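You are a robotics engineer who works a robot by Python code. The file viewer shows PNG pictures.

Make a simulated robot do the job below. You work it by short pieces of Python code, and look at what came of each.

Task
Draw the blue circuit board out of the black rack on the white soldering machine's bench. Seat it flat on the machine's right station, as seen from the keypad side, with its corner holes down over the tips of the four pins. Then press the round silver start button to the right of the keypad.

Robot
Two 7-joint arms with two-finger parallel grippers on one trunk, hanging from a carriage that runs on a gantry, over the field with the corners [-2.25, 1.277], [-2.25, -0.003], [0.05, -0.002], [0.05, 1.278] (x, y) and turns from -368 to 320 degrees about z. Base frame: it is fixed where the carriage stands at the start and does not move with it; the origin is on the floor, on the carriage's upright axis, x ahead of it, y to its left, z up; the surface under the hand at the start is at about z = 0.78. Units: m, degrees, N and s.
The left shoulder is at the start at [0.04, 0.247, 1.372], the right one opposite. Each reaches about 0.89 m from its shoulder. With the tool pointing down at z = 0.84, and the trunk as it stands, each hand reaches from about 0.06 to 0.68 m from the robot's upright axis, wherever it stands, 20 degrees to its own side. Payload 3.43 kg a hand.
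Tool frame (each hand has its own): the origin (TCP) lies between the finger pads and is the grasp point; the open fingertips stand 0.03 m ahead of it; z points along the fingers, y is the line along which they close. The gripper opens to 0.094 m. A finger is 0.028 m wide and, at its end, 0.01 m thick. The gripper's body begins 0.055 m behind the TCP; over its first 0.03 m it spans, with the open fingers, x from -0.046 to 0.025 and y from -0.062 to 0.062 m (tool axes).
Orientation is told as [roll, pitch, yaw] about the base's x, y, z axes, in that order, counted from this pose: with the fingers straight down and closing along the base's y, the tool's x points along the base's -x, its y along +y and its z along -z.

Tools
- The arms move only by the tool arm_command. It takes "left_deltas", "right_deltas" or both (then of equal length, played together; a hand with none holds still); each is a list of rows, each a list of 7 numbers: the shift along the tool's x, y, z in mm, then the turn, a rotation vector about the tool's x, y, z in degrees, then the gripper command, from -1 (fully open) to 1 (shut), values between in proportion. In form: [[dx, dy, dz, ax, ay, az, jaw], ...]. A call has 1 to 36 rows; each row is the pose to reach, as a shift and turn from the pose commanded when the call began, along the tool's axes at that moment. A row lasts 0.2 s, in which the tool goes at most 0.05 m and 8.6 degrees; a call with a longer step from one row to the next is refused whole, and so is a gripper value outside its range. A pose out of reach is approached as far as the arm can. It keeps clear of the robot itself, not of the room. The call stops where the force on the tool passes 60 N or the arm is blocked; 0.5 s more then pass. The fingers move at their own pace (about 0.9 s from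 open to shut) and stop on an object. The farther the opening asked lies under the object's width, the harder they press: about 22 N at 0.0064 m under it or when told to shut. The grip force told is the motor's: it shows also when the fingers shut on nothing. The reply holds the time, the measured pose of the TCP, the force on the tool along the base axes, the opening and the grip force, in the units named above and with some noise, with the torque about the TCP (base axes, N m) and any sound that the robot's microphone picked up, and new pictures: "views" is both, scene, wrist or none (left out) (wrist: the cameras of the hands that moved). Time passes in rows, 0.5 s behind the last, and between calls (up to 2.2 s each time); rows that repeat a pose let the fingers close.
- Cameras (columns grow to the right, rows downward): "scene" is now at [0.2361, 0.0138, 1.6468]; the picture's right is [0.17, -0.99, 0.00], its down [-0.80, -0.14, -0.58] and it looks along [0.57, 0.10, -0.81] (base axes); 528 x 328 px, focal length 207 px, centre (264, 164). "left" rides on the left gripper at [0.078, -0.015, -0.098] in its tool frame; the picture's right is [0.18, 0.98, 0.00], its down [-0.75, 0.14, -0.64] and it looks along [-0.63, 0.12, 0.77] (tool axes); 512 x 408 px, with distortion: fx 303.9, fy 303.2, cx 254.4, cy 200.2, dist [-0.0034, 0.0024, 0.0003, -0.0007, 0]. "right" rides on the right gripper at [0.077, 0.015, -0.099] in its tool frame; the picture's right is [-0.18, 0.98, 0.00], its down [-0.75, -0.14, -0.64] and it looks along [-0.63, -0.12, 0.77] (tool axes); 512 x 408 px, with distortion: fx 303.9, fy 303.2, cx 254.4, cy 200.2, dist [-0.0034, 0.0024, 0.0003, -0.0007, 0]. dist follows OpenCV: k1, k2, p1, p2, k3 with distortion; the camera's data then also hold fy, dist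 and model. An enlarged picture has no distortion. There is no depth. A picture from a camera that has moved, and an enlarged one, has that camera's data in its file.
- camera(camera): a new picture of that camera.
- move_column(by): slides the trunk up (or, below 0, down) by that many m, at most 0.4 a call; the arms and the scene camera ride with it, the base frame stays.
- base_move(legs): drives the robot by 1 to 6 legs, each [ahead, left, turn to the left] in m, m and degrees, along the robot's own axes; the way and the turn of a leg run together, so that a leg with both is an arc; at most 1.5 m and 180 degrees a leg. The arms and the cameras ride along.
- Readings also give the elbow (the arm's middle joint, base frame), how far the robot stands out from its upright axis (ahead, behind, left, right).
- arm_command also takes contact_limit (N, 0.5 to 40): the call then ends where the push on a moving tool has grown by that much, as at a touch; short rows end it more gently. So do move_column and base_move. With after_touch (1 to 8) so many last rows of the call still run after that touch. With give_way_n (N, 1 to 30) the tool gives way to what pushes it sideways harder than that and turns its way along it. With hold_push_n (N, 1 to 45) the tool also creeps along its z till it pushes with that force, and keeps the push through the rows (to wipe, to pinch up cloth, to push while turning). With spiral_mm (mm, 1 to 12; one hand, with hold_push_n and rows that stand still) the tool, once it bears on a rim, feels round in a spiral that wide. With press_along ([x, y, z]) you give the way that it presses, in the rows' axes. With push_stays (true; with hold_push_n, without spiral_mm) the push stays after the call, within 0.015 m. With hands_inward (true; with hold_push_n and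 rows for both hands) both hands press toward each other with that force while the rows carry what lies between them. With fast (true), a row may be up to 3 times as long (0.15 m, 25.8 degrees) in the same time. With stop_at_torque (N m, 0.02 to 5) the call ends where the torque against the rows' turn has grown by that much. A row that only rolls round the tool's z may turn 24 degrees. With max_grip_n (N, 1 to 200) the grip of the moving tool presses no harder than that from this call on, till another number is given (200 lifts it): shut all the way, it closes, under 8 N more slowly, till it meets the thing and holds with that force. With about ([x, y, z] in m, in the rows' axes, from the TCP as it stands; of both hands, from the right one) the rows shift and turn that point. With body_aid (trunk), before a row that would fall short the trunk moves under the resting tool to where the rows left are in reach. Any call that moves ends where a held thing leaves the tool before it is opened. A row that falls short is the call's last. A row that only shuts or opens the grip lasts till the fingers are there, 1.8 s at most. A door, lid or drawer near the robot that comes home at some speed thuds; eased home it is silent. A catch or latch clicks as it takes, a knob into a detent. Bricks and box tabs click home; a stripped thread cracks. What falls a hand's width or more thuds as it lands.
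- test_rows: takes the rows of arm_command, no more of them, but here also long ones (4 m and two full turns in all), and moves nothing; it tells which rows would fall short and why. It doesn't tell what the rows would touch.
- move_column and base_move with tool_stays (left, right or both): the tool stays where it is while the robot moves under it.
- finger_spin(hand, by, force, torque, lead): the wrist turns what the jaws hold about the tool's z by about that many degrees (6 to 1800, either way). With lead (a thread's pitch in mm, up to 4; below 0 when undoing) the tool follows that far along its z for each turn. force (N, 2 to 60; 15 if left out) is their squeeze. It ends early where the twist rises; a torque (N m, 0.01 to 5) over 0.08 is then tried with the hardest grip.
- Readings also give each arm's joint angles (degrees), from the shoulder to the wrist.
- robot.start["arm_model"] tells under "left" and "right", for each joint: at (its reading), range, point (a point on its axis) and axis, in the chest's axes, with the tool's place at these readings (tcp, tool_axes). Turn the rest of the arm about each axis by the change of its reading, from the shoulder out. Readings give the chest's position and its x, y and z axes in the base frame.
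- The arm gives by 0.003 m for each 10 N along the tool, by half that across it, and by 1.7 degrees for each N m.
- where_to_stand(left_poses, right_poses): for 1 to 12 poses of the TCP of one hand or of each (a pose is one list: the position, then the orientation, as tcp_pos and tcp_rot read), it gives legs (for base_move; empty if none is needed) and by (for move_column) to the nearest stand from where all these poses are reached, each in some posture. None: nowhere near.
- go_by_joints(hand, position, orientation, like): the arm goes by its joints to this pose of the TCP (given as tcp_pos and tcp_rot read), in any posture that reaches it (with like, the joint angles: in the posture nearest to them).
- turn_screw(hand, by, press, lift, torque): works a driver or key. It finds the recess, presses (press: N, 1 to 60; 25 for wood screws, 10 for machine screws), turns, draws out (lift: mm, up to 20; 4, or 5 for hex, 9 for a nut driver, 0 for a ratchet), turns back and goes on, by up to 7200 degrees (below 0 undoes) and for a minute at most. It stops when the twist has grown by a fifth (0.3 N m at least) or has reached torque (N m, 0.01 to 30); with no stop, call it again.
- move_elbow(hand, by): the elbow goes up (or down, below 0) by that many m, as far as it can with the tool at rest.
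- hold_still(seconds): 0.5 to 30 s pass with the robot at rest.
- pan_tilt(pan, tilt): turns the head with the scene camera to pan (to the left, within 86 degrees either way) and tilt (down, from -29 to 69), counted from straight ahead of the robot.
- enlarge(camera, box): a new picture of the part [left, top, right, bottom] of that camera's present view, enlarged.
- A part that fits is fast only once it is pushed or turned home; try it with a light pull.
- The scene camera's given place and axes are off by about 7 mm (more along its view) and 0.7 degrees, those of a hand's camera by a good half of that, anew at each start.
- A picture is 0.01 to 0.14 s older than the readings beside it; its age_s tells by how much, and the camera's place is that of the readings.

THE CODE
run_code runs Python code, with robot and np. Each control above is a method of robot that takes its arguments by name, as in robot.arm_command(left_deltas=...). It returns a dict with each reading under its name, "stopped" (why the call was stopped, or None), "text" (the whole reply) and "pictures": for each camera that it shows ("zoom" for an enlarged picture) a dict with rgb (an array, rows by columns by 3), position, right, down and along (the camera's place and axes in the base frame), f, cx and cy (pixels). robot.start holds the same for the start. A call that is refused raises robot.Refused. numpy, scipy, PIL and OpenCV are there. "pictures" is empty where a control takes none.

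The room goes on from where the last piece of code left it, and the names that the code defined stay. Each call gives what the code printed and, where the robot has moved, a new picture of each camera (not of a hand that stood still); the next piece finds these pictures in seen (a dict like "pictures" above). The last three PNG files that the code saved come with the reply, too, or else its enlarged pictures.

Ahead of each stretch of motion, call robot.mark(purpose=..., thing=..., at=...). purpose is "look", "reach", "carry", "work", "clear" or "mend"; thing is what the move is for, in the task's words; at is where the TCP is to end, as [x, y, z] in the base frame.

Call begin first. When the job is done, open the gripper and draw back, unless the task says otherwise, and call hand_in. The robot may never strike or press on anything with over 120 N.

Request:
begin()

```text
The code runs in /workdir/runs/start0.
time_s: 0.0
left_tcp_pos: [0.6226, 0.1586, 1.3483]
left_tcp_rot: [-0.1, 0.1, 0.1]
left_force: [-0.5, -0.9, -0.2]
left_torque: [0.03, 0.02, -0.01]
left_finger_gap: 0.0936
left_grip_force: 0.1
left_joint angles: [127.5, -2.8, -145.0, 45.4, -83.6, 64.3, 122.0]
left_elbow: [0.3239, 0.2133, 1.5581]
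right_tcp_pos: [0.3934, -0.2468, 1.3401]
right_tcp_rot: [0.0, -0.1, 0.0]
right_force: [0.1, -0.1, -0.3]
right_torque: [0.04, -0.01, -0.01]
right_finger_gap: 0.0941
right_grip_force: 0.0
right_joint angles: [-17.9, 143.3, 41.2, 120.2, -67.6, 46.9, 158.4]
right_elbow: [0.1476, -0.4295, 1.6344]
trunk travel left (down, up): [-0.525, 0.256]
robot x, y, heading: [0.0017, 0.0037, 0.2]
stands out: [0.675, 0.094, 0.312, 0.513]
chest position: [-0.0003, 0.0007, 1.3738]
chest axes: [[1.0, 0.0, 0.0], [0.0, 1.0, 0.0], [0.0, 0.0, 1.0]]
head pan, tilt: [9.8, 54.6]
at 0 s; pictures: scene, right, left
```

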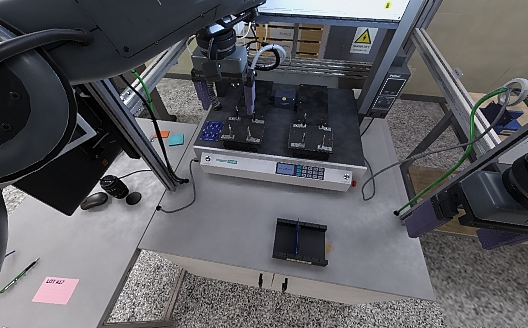

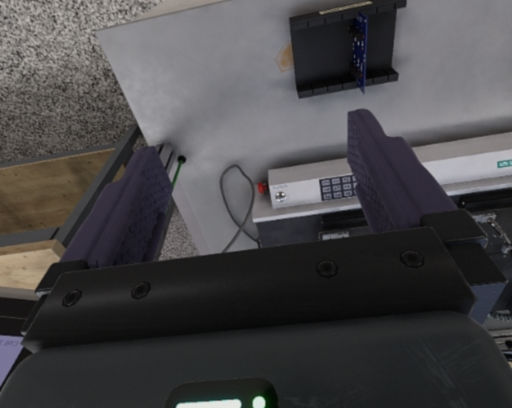

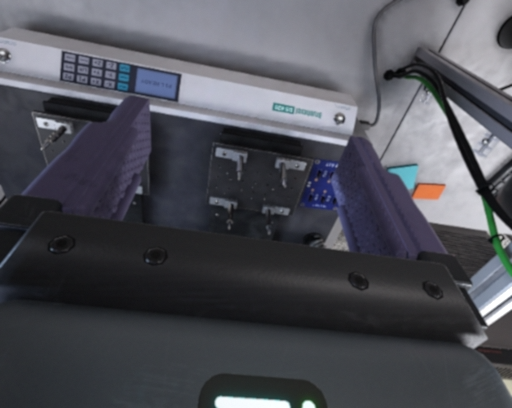

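```python
import cv2, json
from PIL import Image
s=robot.start
print(s.keys())
for k,p in s['pictures'].items():
    print(k,{a:b for a,b in p.items() if a!='rgb'})
print(s['arm_model'])
z1=robot.enlarge(camera='scene',box=[255,200,345,280])
z2=robot.enlarge(camera='scene',box=[270,90,370,190])
z3=robot.enlarge(camera='scene',box=[190,90,290,180])
print(z1['text'])
for z in (z1,z2,z3):
    print({a:(b if a!='rgb' else b.shape) for a,b in z['pictures']['zoom'].items()})
```

```text
dict_keys(['stopped', 'text', 'time_s', 'left_tcp_pos', 'left_tcp_rot', 'left_force', 'left_torque', 'left_finger_gap', 'left_grip_force', 'left_joint angles', 'left_elbow', 'right_tcp_pos', 'right_tcp_rot', 'right_force', 'right_torque', 'right_finger_gap', 'right_grip_force', 'right_joint angles', 'right_elbow', 'trunk travel left (down, up)', 'robot x, y, heading', 'stands out', 'chest position', 'chest axes', 'head pan, tilt', 'pictures', 'arm_model'])
scene {'position': array([0.2361, 0.0138, 1.6468]), 'right': array([ 0.1696, -0.9855,  0.    ]), 'down': array([-0.8028, -0.1382, -0.58  ]), 'along': array([ 0.5716,  0.0984, -0.8146]), 'f': 207.0, 'cx': 264.0, 'cy': 164.0, 'age_s': 0.024}
right {'position': array([ 0.3156, -0.2325,  1.4401]), 'right': array([ 0.1836,  0.983 , -0.0014]), 'down': array([ 0.7534, -0.1398,  0.6426]), 'along': array([ 0.6314, -0.1191, -0.7662]), 'f': 303.9, 'cx': 254.4, 'cy': 200.2, 'fy': 303.2, 'dist': array([-0.0034,  0.0024,  0.0003, -0.0007,  0.    ]), 'model': 'radial', 'age_s': 0.038}
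left {'position': array([0.5438, 0.1438, 1.4468]), 'right': array([-1.841e-01,  9.829e-01,  2.000e-04]), 'down': array([0.7533, 0.141 , 0.6424]), 'along': array([ 0.6313,  0.1184, -0.7664]), 'f': 303.9, 'cx': 254.4, 'cy': 200.2, 'fy': 303.2, 'dist': array([-0.0034,  0.0024,  0.0003, -0.0007,  0.    ]), 'model': 'radial', 'age_s': 0.051}
{'left': {'at': [127.47, -2.76, -144.97, 45.39, -83.64, 64.26, 121.98], 'range': [[-66.0, 170.0], [-23.0, 147.0], [-147.0, 147.0], [2.0, 144.0], [-84.0, 84.0], [-115.0, 115.0], [-172.0, 172.0]], 'point': [[0.04, 0.1732, 0.0], [0.04, 0.2462, 0.0], [0.1206, 0.2413, 0.0618], [0.3235, 0.212, 0.185], [0.5842, 0.0984, 0.1997], [0.6215, 0.1581, 0.1657], [0.6215, 0.1581, 0.1107]], 'axis': [[0.0, -1.0, 0.0], [-0.6084, 0.0, 0.7937], [-0.7927, 0.0481, -0.6077], [0.3804, 0.8179, -0.4316], [-0.2298, -0.3684, -0.9008], [-0.8482, 0.5297, -0.0002], [-0.0003, 0.0001, 1.0]], 'slides': [False, False, False, False, False, False, False], 'tcp': [0.6216, 0.1581, -0.0243], 'tool_axes': [[-1.0, 0.0001, -0.0003], [0.0001, 1.0, -0.0001], [0.0003, -0.0001, -1.0]]}, 'right': {'at': [-17.94, 143.27, 41.19, 120.18, -67.62, 46.95, 158.4], 'range': [[-66.0, 170.0], [-23.0, 147.0], [-147.0, 147.0], [2.0, 144.0], [-84.0, 84.0], [-115.0, 115.0], [-172.0, 172.0]], 'point': [[0.04, -0.1732, 0.0], [0.04, -0.2462, 0.0], [0.0651, -0.307, 0.0775], [0.1498, -0.4323, 0.2628], [0.3394, -0.2259, 0.2121], [0.3925, -0.247, 0.1588], [0.3925, -0.247, 0.1038]], 'axis': [[0.0, -1.0, 0.0], [-0.9514, 0.0, 0.3081], [0.2469, -0.598, 0.7625], [-0.4878, 0.6032, 0.631], [0.6344, -0.2516, 0.7309], [0.3687, 0.9295, -0.0001], [0.0002, -0.0002, -1.0]], 'slides': [False, False, False, False, False, False, False], 'tcp': [0.3925, -0.247, -0.0312], 'tool_axes': [[-1.0, 0.0007, -0.0002], [0.0007, 1.0, -0.0002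], [0.0002, -0.0002, -1.0]]}}
4.10 times; it has an f, cx and cy of its own
{'position': array([0.2361, 0.0138, 1.6468]), 'right': array([ 0.1696, -0.9855,  0.    ]), 'down': array([-0.8028, -0.1382, -0.58  ]), 'along': array([ 0.5716,  0.0984, -0.8146]), 'f': 848.8, 'cx': 116.4, 'cy': -147.6, 'age_s': 0.024, 'rgb': (328, 528, 3)}
{'position': array([0.2361, 0.0138, 1.6468]), 'right': array([ 0.1696, -0.9855,  0.    ]), 'down': array([-0.8028, -0.1382, -0.58  ]), 'along': array([ 0.5716,  0.0984, -0.8146]), 'f': 679.0, 'cx': 80.3, 'cy': 242.7, 'age_s': 0.024, 'rgb': (328, 528, 3)}
{'position': array([0.2361, 0.0138, 1.6468]), 'right': array([ 0.1696, -0.9855,  0.    ]), 'down': array([-0.8028, -0.1382, -0.58  ]), 'along': array([ 0.5716,  0.0984, -0.8146]), 'f': 754.5, 'cx': 351.5, 'cy': 269.7, 'age_s': 0.024, 'rgb': (328, 528, 3)}
at 0 s; pictures: 002_zoom.png, 003_zoom.png, 004_zoom.png
```

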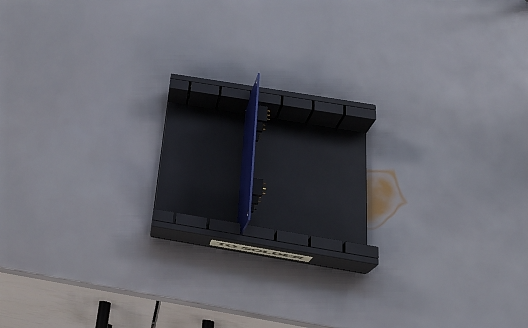

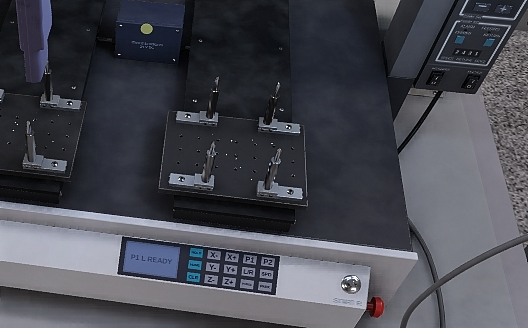

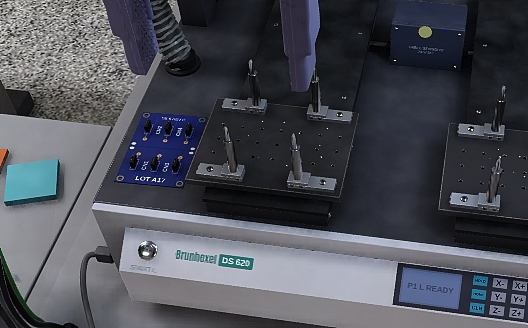

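```python
def Z(cam,box,name=None,scale=2):
    z=robot.enlarge(camera=cam,box=box)['pictures']['zoom']
    if name:
        im=Image.fromarray(z['rgb']); im=im.resize((im.width*scale,im.height*scale),Image.BICUBIC); im.save(name)
    return z
zs_pins=Z('scene',[280,108,344,158],'a.png')
zs_rack=Z('scene',[266,212,334,267],'b.png')
zr_rack=Z('right',[310,5,410,100],'c.png')
for z in (zs_pins,zs_rack,zr_rack):
    print({a:(b if a!='rgb' else b.shape) for a,b in z.items()})
```

```text
{'position': array([0.2361, 0.0138, 1.6468]), 'right': array([ 0.1696, -0.9855,  0.    ]), 'down': array([-0.8028, -0.1382, -0.58  ]), 'along': array([ 0.5716,  0.0984, -0.8146]), 'f': 1358.0, 'cx': -50.9, 'cy': 367.4, 'age_s': 0.024, 'rgb': (328, 528, 3)}
{'position': array([0.2361, 0.0138, 1.6468]), 'right': array([ 0.1696, -0.9855,  0.    ]), 'down': array([-0.8028, -0.1382, -0.58  ]), 'along': array([ 0.5716,  0.0984, -0.8146]), 'f': 1234.6, 'cx': 49.3, 'cy': -286.3, 'age_s': 0.024, 'rgb': (328, 528, 3)}
{'position': array([ 0.3156, -0.2325,  1.4401]), 'right': array([ 0.1836,  0.983 , -0.0014]), 'down': array([ 0.7534, -0.1398,  0.6426]), 'along': array([ 0.6314, -0.1191, -0.7662]), 'f': 1301.6, 'cx': -197.6, 'cy': 840.1, 'age_s': 0.038, 'rgb': (410, 512, 3)}
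at 0 s; pictures: a.png, b.png, c.png
```

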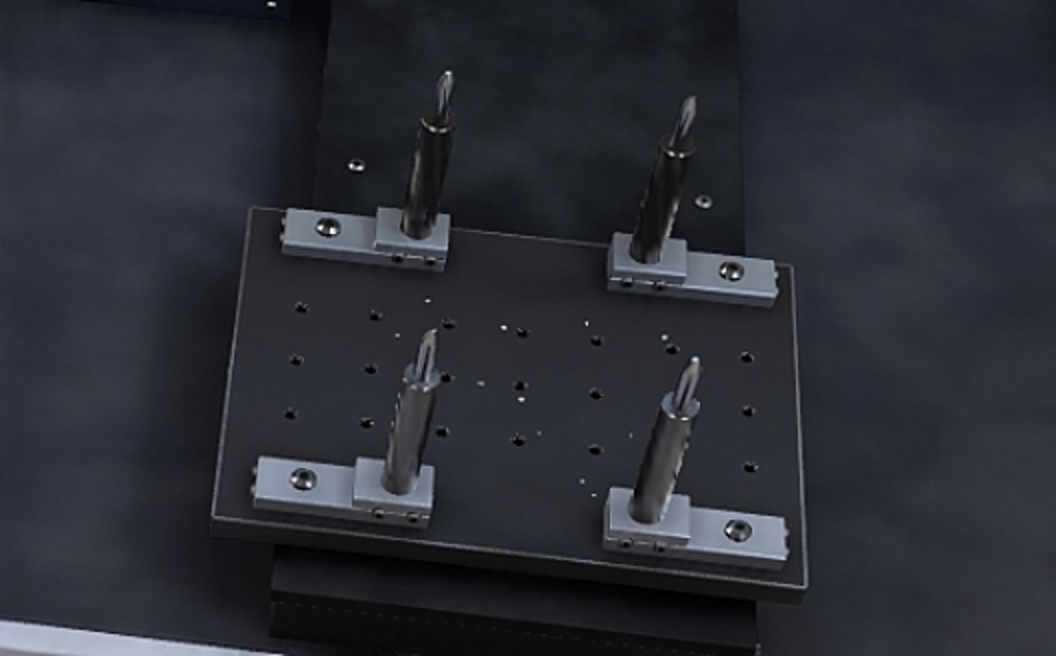

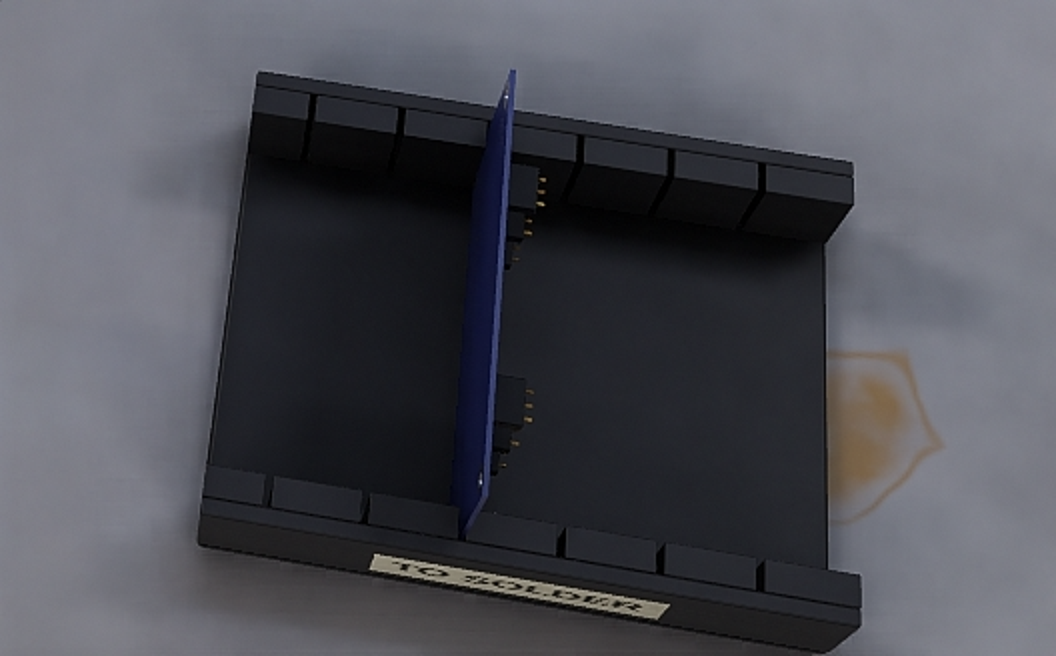

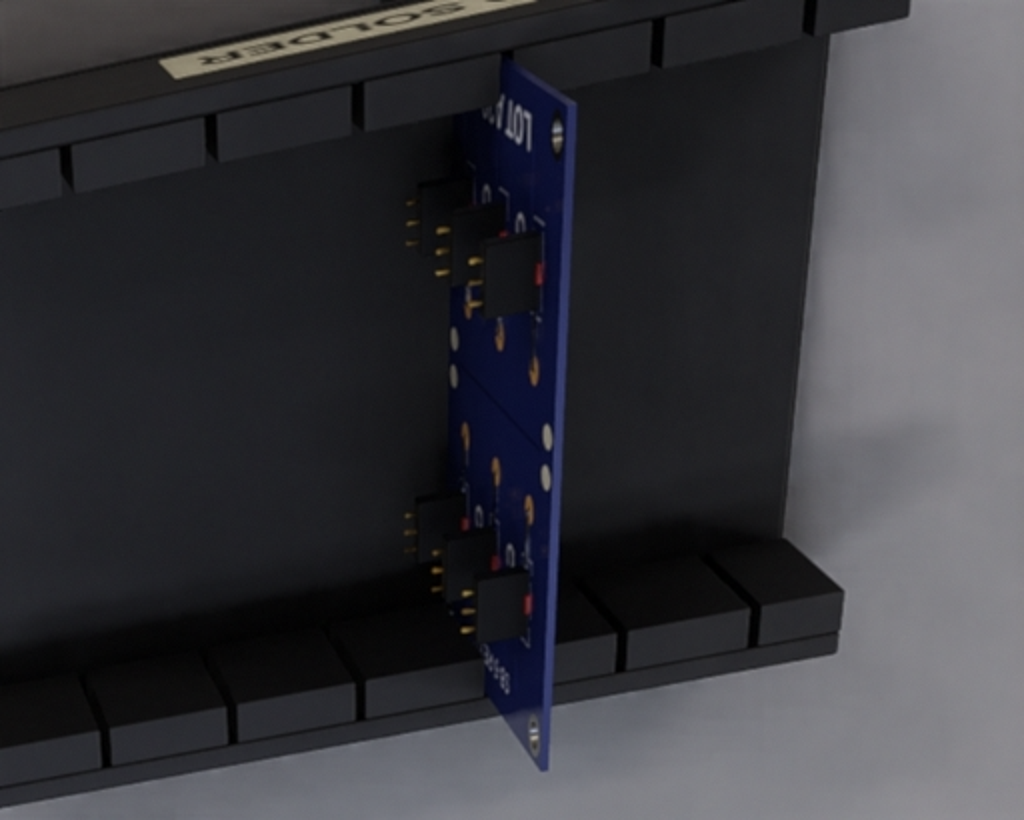

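```python
zs_sp=Z('scene',[185,110,241,150],'a.png')
zl_sp=Z('left',[200,130,350,250],'b.png')
zl_p=Z('left',[20,90,160,220],'c.png')
for z in (zs_sp,zl_sp,zl_p):
    print({a:(b if a!='rgb' else b.shape) for a,b in z.items()})
```

```text
{'position': array([0.2361, 0.0138, 1.6468]), 'right': array([ 0.1696, -0.9855,  0.    ]), 'down': array([-0.8028, -0.1382, -0.58  ]), 'along': array([ 0.5716,  0.0984, -0.8146]), 'f': 1697.5, 'cx': 682.2, 'cy': 442.8, 'age_s': 0.024, 'rgb': (328, 528, 3)}
{'position': array([0.5438, 0.1438, 1.4468]), 'right': array([-1.841e-01,  9.829e-01,  2.000e-04]), 'down': array([0.7533, 0.141 , 0.6424]), 'along': array([ 0.6313,  0.1184, -0.7664]), 'f': 1033.8, 'cx': 185.6, 'cy': 239.6, 'age_s': 0.051, 'rgb': (410, 512, 3)}
{'position': array([0.5438, 0.1438, 1.4468]), 'right': array([-1.841e-01,  9.829e-01,  2.000e-04]), 'down': array([0.7533, 0.141 , 0.6424]), 'along': array([ 0.6313,  0.1184, -0.7664]), 'f': 954.2, 'cx': 771.9, 'cy': 347.1, 'age_s': 0.051, 'rgb': (410, 512, 3)}
at 0 s; pictures: a.png, b.png, c.png
```

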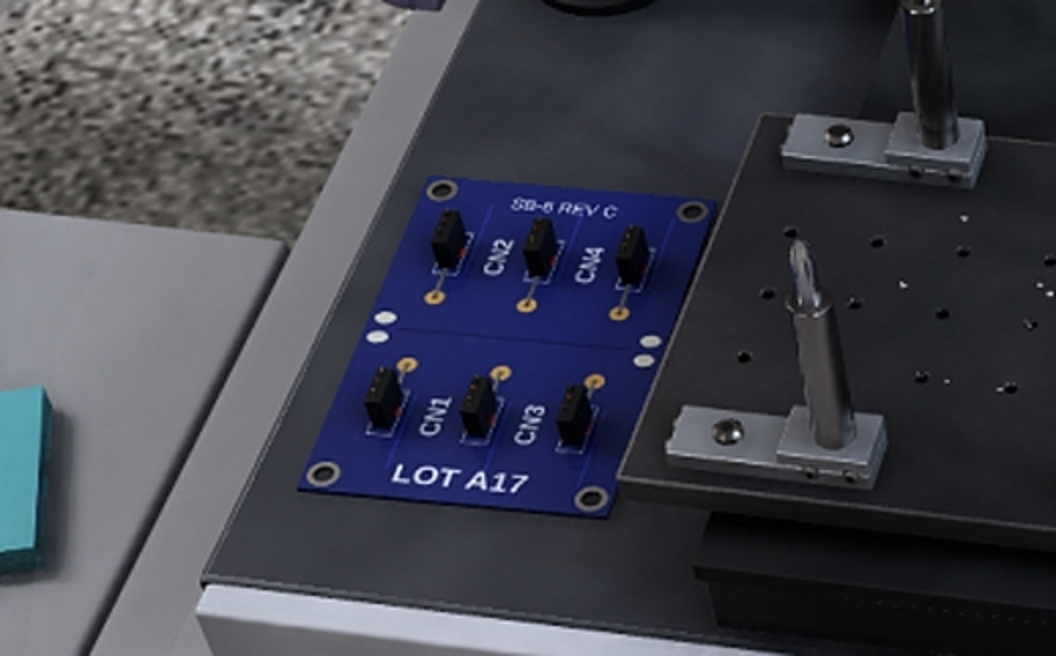

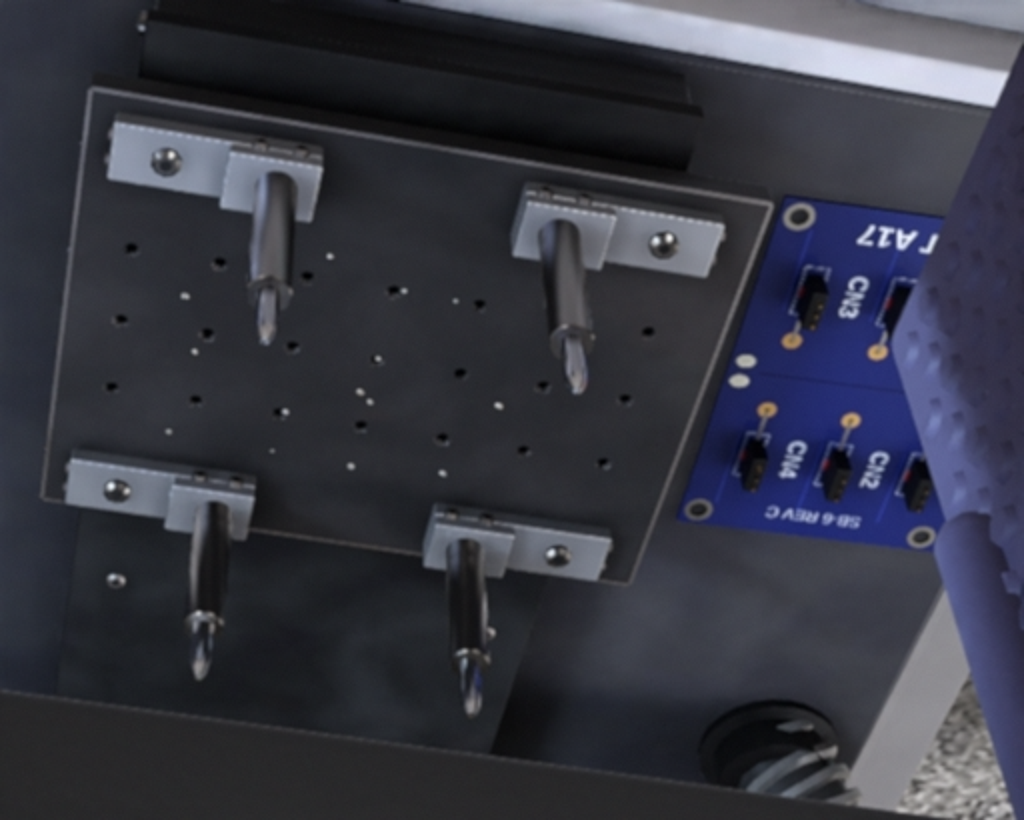

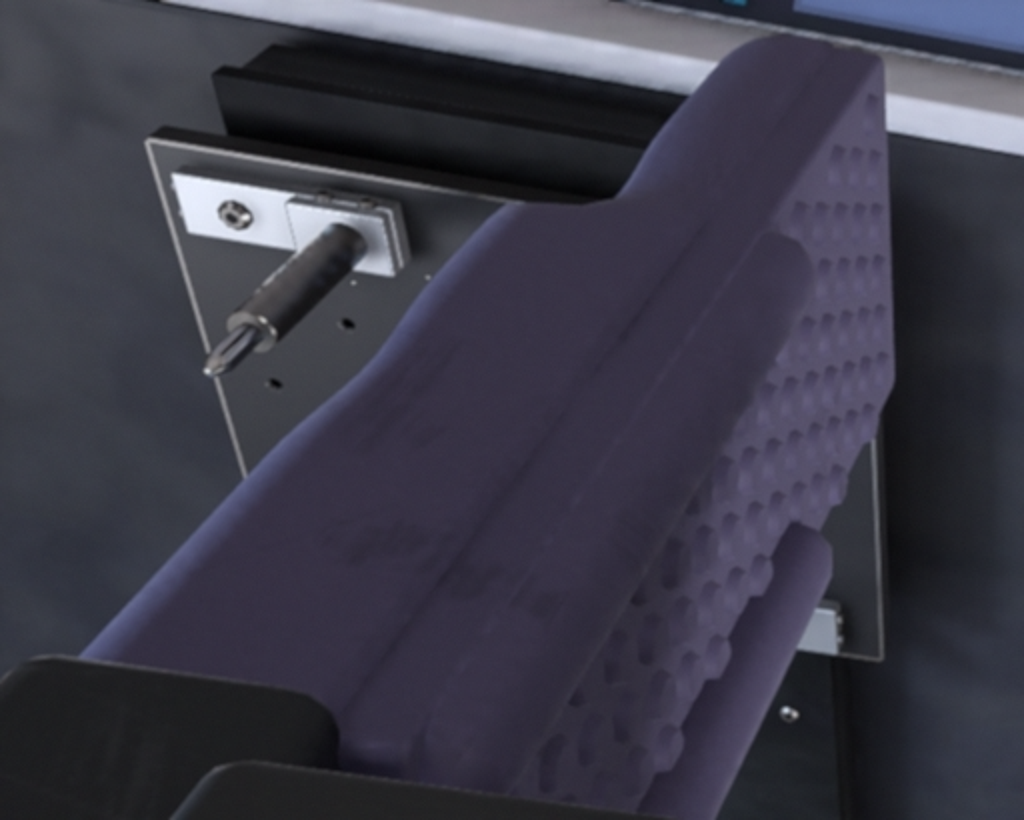

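```python
def ray(p,u,v,s=2):
    u=u/s;v=v/s
    d=np.array(p['along'])+np.array(p['right'])*(u-p['cx'])/p['f']+np.array(p['down'])*(v-p['cy'])/p.get('fy',p['f'])
    return np.array(p['position']),d/np.linalg.norm(d)
def tri(*rays):
    A=np.zeros((3,3));b=np.zeros(3)
    for o,d in rays:
        M=np.eye(3)-np.outer(d,d);A+=M;b+=M@o
    x=np.linalg.solve(A,b)
    return x,[round(1000*np.linalg.norm(np.cross(x-o,d)),1) for o,d in rays]
def atz(r,z):
    o,d=r;return o+d*(z-o[2])/d[2]
def proj(p,X,s=2):
    d=np.array(X)-p['position'];z=d@p['along']
    return s*np.array([p['cx']+p['f']*(d@p['right'])/z,p['cy']+p.get('fy',p['f'])*(d@p['down'])/z])
np.set_printoptions(precision=4,suppress=True)
print('board top near',tri(ray(zs_rack,486,495),ray(zr_rack,573,104)))
print('board top far',tri(ray(zs_rack,513,70),ray(zr_rack,545,770)))
print('hole near',tri(ray(zs_rack,480,481),ray(zr_rack,558,134)))
print('hole far',tri(ray(zs_rack,506,95),ray(zr_rack,535,735)))
print('rack far left top',tri(ray(zs_rack,258,71),ray(zr_rack,837,651)))
print('rack slot near',tri(ray(zs_rack,464,538),ray(zr_rack,506,52)))
print('right station front right tip',tri(ray(zs_pins,696,358),ray(zl_p,208,373)))
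print('shoulder',tri(ray(zs_pins,681,405),ray(zl_p,252,331)))
print('screw',tri(ray(zs_pins,738,530),ray(zl_p,235,213)))
print('plate corner',tri(ray(zs_pins,806,587),ray(zl_p,148,141)))
print('left station FL tip',tri(ray(zs_sp,796,241),ray(zl_sp,578,391)))
print('spare hole FR',tri(ray(zs_sp,591,498),ray(zl_sp,799,216)))
print('spare hole BR',tri(ray(zs_sp,692,211),ray(zl_sp,698,509)))
print('spare hole BL',tri(ray(zs_sp,442,190),ray(zl_sp,921,537)))
zr_p=Z('right',[250,160,400,260],'a.png')
zr_rack2=Z('right',[280,0,420,110],'b.png')
zs_all=Z('scene',[150,0,450,200],'c.png')
```

```text
board top near (array([ 0.4273, -0.0704,  0.8707]), [np.float64(8.1), np.float64(8.1)])
board top far (array([ 0.5571, -0.0696,  0.8722]), [np.float64(6.7), np.float64(6.7)])
hole near (array([ 0.4341, -0.0696,  0.859 ]), [np.float64(8.4), np.float64(8.4)])
hole far (array([ 0.5529, -0.0691,  0.8616]), [np.float64(7.1), np.float64(7.1)])
rack far left top (array([0.5649, 0.0123, 0.8161]), [np.float64(7.2), np.float64(7.2)])
rack slot near (array([ 0.4257, -0.07  ,  0.8206]), [np.float64(8.4), np.float64(8.4)])
right station front right tip (array([ 0.8317, -0.1259,  1.0497]), [np.float64(0.3), np.float64(0.3)])
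shoulder (array([ 0.8323, -0.1264,  1.0286]), [np.float64(0.2), np.float64(0.2)])
screw (array([ 0.8324, -0.1568,  0.975 ]), [np.float64(0.2), np.float64(0.2)])
plate corner (array([ 0.8208, -0.1806,  0.9652]), [np.float64(0.2), np.float64(0.2)])
left station FL tip (array([0.8329, 0.2554, 1.0464]), [np.float64(6.5), np.float64(6.5)])
spare hole FR (array([0.8664, 0.3483, 0.8935]), [np.float64(6.5), np.float64(6.5)])
spare hole BR (array([0.9764, 0.3464, 0.9082]), [np.float64(7.3), np.float64(7.3)])
spare hole BL (array([1.0163, 0.4521, 0.8602]), [np.float64(7.1), np.float64(7.1)])
at 0 s; pictures: a.png, b.png, c.png
```

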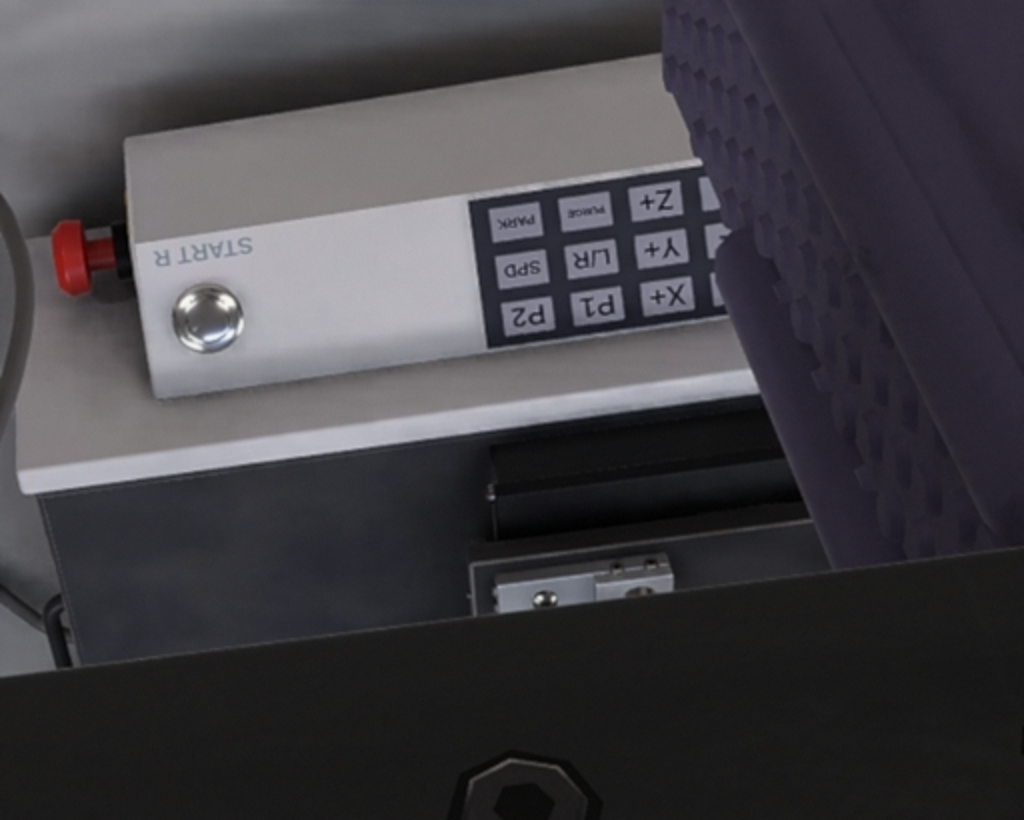

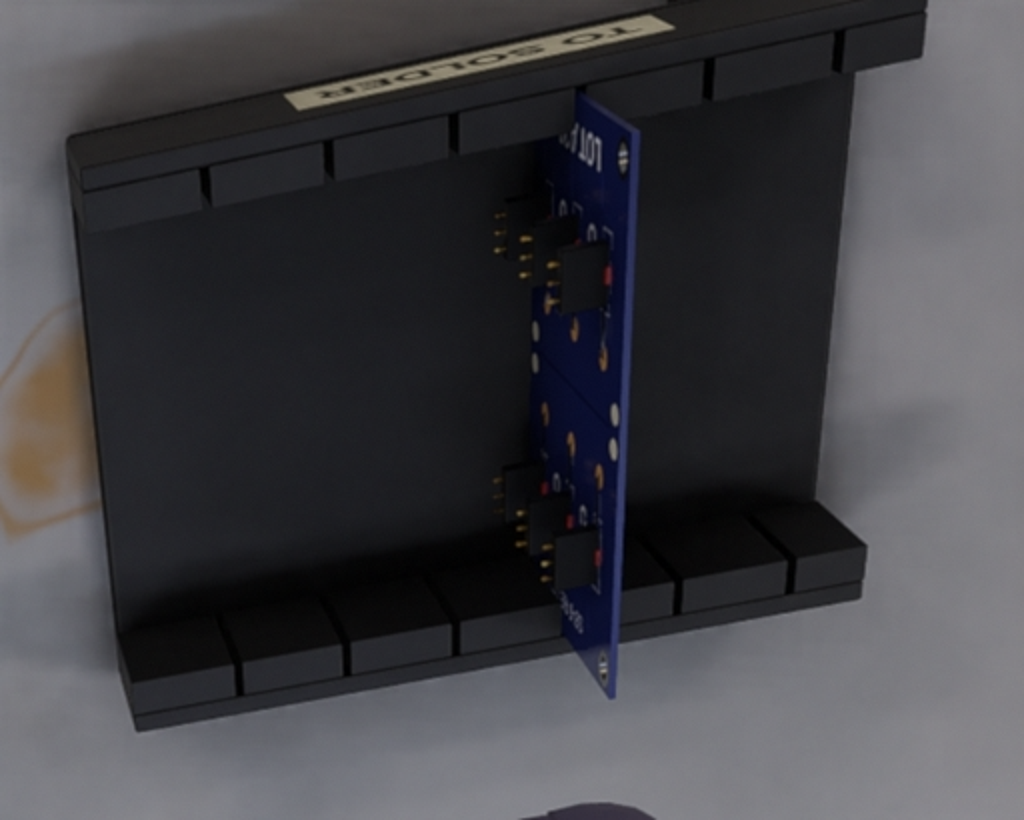

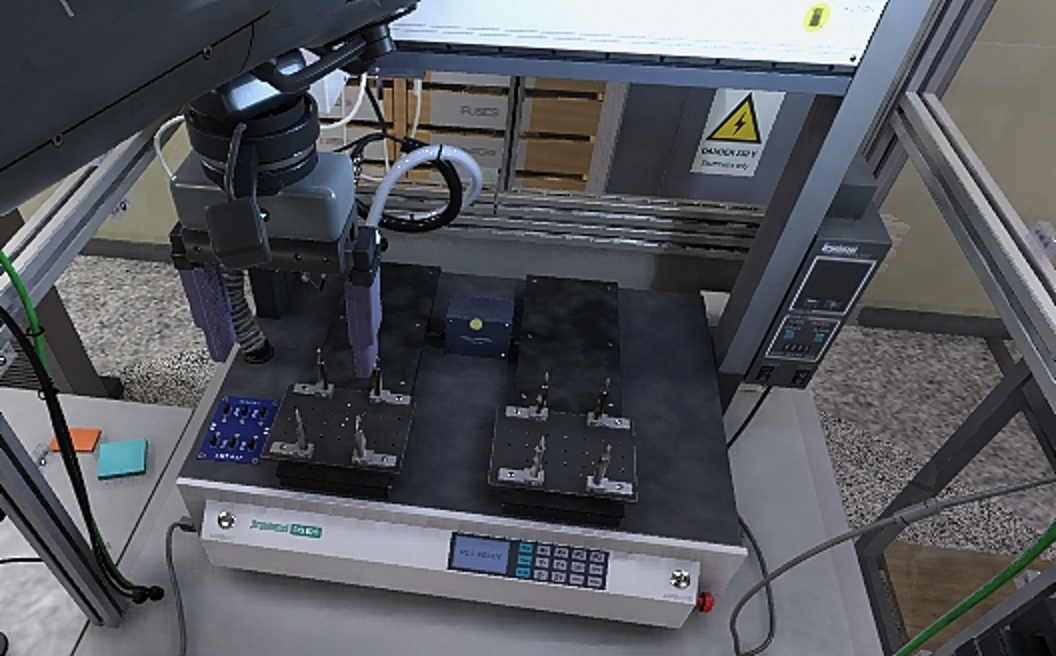

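```python
from scipy.spatial.transform import Rotation as Rot, Slerp
from scipy.optimize import least_squares
R0=np.diag([-1.,1,-1])
def rpy2R(r): return Rot.from_euler('xyz',r,degrees=True).as_matrix()@R0
def R2rpy(R): return Rot.from_matrix(R@R0.T).as_euler('xyz',degrees=True)
S0=robot.start['pictures']['scene']
for n,uv in dict(tableFR=(436,301),tableFL=(138,248),postR=(402,212),postL=(175,188)).items():
    print(n,atz(ray(S0,*uv,s=1),0.78))
for n,uv in dict(FL=(432,330),FR=(696,358),BL=(448,71),BR=(693,97)).items():
    print('tip',n,atz(ray(zs_pins,*uv),1.049))
for n,uv in dict(FL=(422,377),FR=(681,405),BL=(438,124),BR=(678,149)).items():
    print('sh',n,atz(ray(zs_pins,*uv),1.0286))
for n,uv in dict(hFL=(323,474),hFR=(591,498),hBL=(442,190),hBR=(692,211),cFL=(298,489),cFR=(608,517),cBL=(430,176),cBR=(715,200),con_nearL=(366,431),con_nearR=(390,434),con2=(461,440),con3=(556,449)).items():
    print('spare',n,atz(ray(zs_sp,*uv),0.915))
print('button',tri(ray(zs_all,681,579),ray(zr_p,208,317)))
print('deck corner',tri(ray(zs_all,745,549),ray(zr_p,22,490)))
# finger outline in tool frame (left cam, inner face at y=-0.0468)
Rl=rpy2R(s['left_tcp_rot']);pl=np.array(s['left_tcp_pos'])
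for uv in [(880,57),(893,385),(875,435),(825,525),(770,225),(530,790)]:
    o,d=ray(zl_p,*uv);o=Rl.T@(o-pl);d=Rl.T@d
    print(uv,o+d*(-0.0468-o[1])/d[1])
Rg=np.array([[0,0,1.],[0,-1,0],[1,0,0]]).T
Rp=np.array([[0,1.,0],[0,0,1],[1,0,0]]).T
print(R2rpy(Rg),R2rpy(Rp))
for tilt in (0,15,30):
    Rg_=Rot.from_euler('y',tilt,degrees=True).as_matrix()@Rg
    Rp_=Rot.from_euler('x',-90,degrees=True).as_matrix()@Rg_
    r=robot.where_to_stand(right_poses=[[0.35,-0.07,0.85,*R2rpy(Rg_)],[0.415,-0.07,0.84,*R2rpy(Rg_)],[0.415,-0.07,0.94,*R2rpy(Rg_)],[0.815,-0.073,1.03,*R2rpy(Rp_)],[0.815,-0.073,1.08,*R2rpy(Rp_)]])
    print(tilt,r['text'])
zf=Z('right',[320,90,490,250],'a.png')
zf2=Z('scene',[390,150,528,260],'b.png')
zf3=Z('scene',[175,30,295,125],'c.png')
```

```text
tableFR [ 0.3672 -0.5734  0.78  ]
tableFL [0.3538 0.544  0.78  ]
postR [ 0.6914 -0.5256  0.78  ]
postL [0.6348 0.5113 0.78  ]
tip FL [ 0.831  -0.0475  1.049 ]
tip FR [ 0.8328 -0.1262  1.049 ]
tip BL [ 0.9488 -0.046   1.049 ]
tip BR [ 0.9496 -0.125   1.049 ]
sh FL [ 0.8307 -0.0477  1.0286]
sh FR [ 0.8325 -0.1265  1.0286]
sh BL [ 0.9462 -0.0462  1.0286]
sh BR [ 0.9475 -0.1249  1.0286]
spare hFL [0.8427 0.4243 0.915 ]
spare hFR [0.8469 0.345  0.915 ]
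spare hBL [0.9618 0.4287 0.915 ]
spare hBR [0.966  0.3497 0.915 ]
spare cFL [0.8359 0.4294 0.915 ]
spare cFR [0.8407 0.338  0.915 ]
spare cBL [0.9672 0.4344 0.915 ]
spare cBR [0.9719 0.3441 0.915 ]
spare con_nearL [0.8609 0.4177 0.915 ]
spare con_nearR [0.861  0.4104 0.915 ]
spare con2 [0.8622 0.3892 0.915 ]
spare con3 [0.8635 0.3607 0.915 ]
button (array([ 0.7595, -0.2547,  0.8979]), [np.float64(2.3), np.float64(2.3)])
deck corner (array([ 0.7936, -0.3248,  0.9344]), [np.float64(1.9), np.float64(1.9)])
(880, 57) [ 0.0262 -0.0468  0.0179]
(893, 385) [ 0.0024 -0.0468  0.018 ]
(875, 435) [ 0.0013 -0.0468  0.0131]
(825, 525) [ 0.0021 -0.0468  0.0013]
(770, 225) [ 0.0259 -0.0468 -0.0043]
(530, 790) [ 0.0172 -0.0468 -0.0392]
solution.py:74: UserWarning: Gimbal lock detected. Setting third angle to zero since it is not possible to uniquely determine all angles.
[180.  90.   0.] [ 90.   0. -90.]
0 legs: [[0.0498, 0.075, 0.0]]
by: -0.2
15 legs: [[0.0498, 0.075, 0.0], [0.0, 0.0, 15.0]]
by: -0.1
30 legs: [[0.0498, 0.0, 0.0], [0.0, 0.0, 30.0]]
by: -0.1
at 0 s; pictures: scene, a.png, b.png, c.png
```

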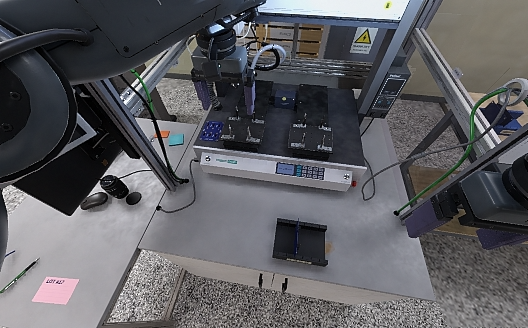

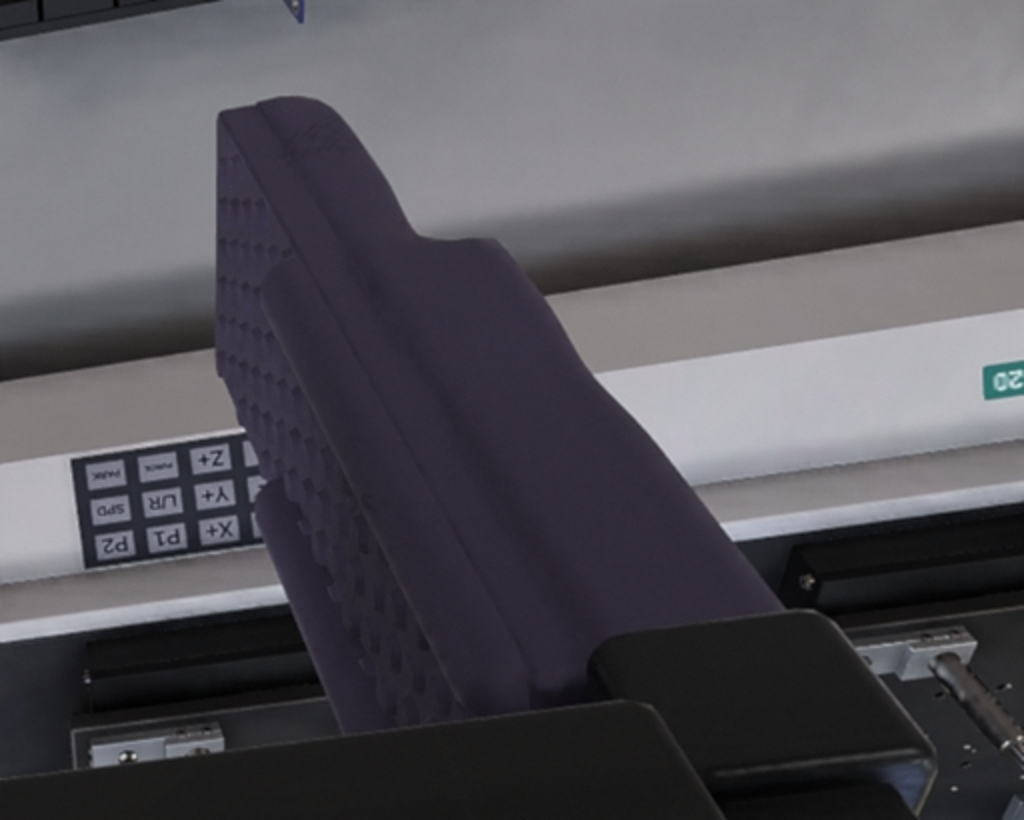

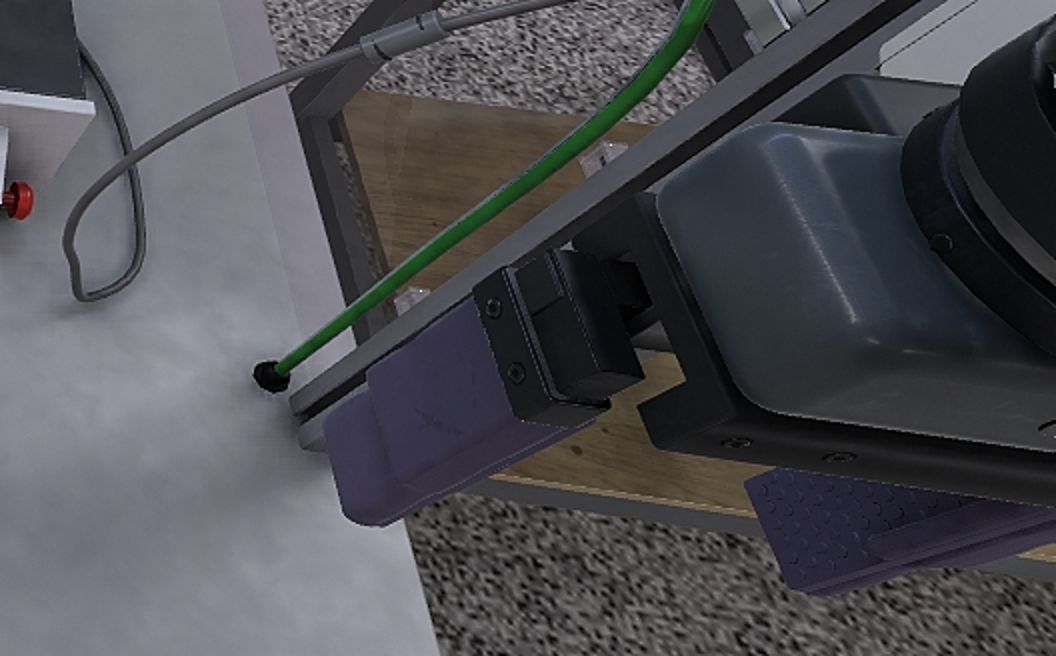

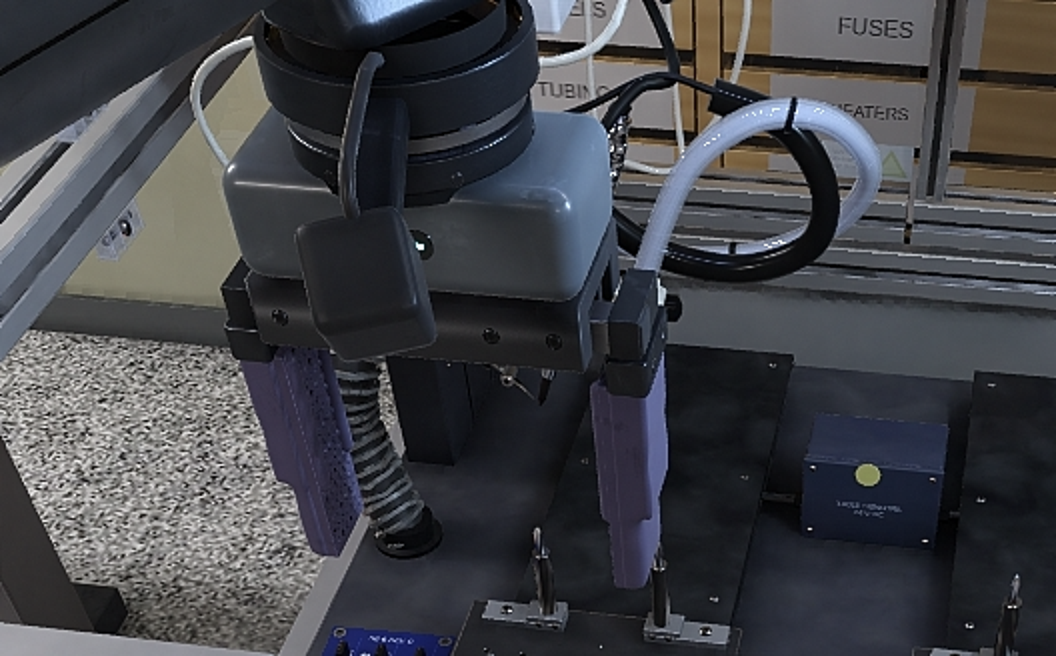

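```python
zf1=Z('right',[110,130,210,230],'a.png')
zf=Z('right',[325,100,425,200],'b.png')
zf2=Z('scene',[395,190,528,260],'c.png')
```

```text
at 0 s; pictures: a.png, b.png, c.png
```

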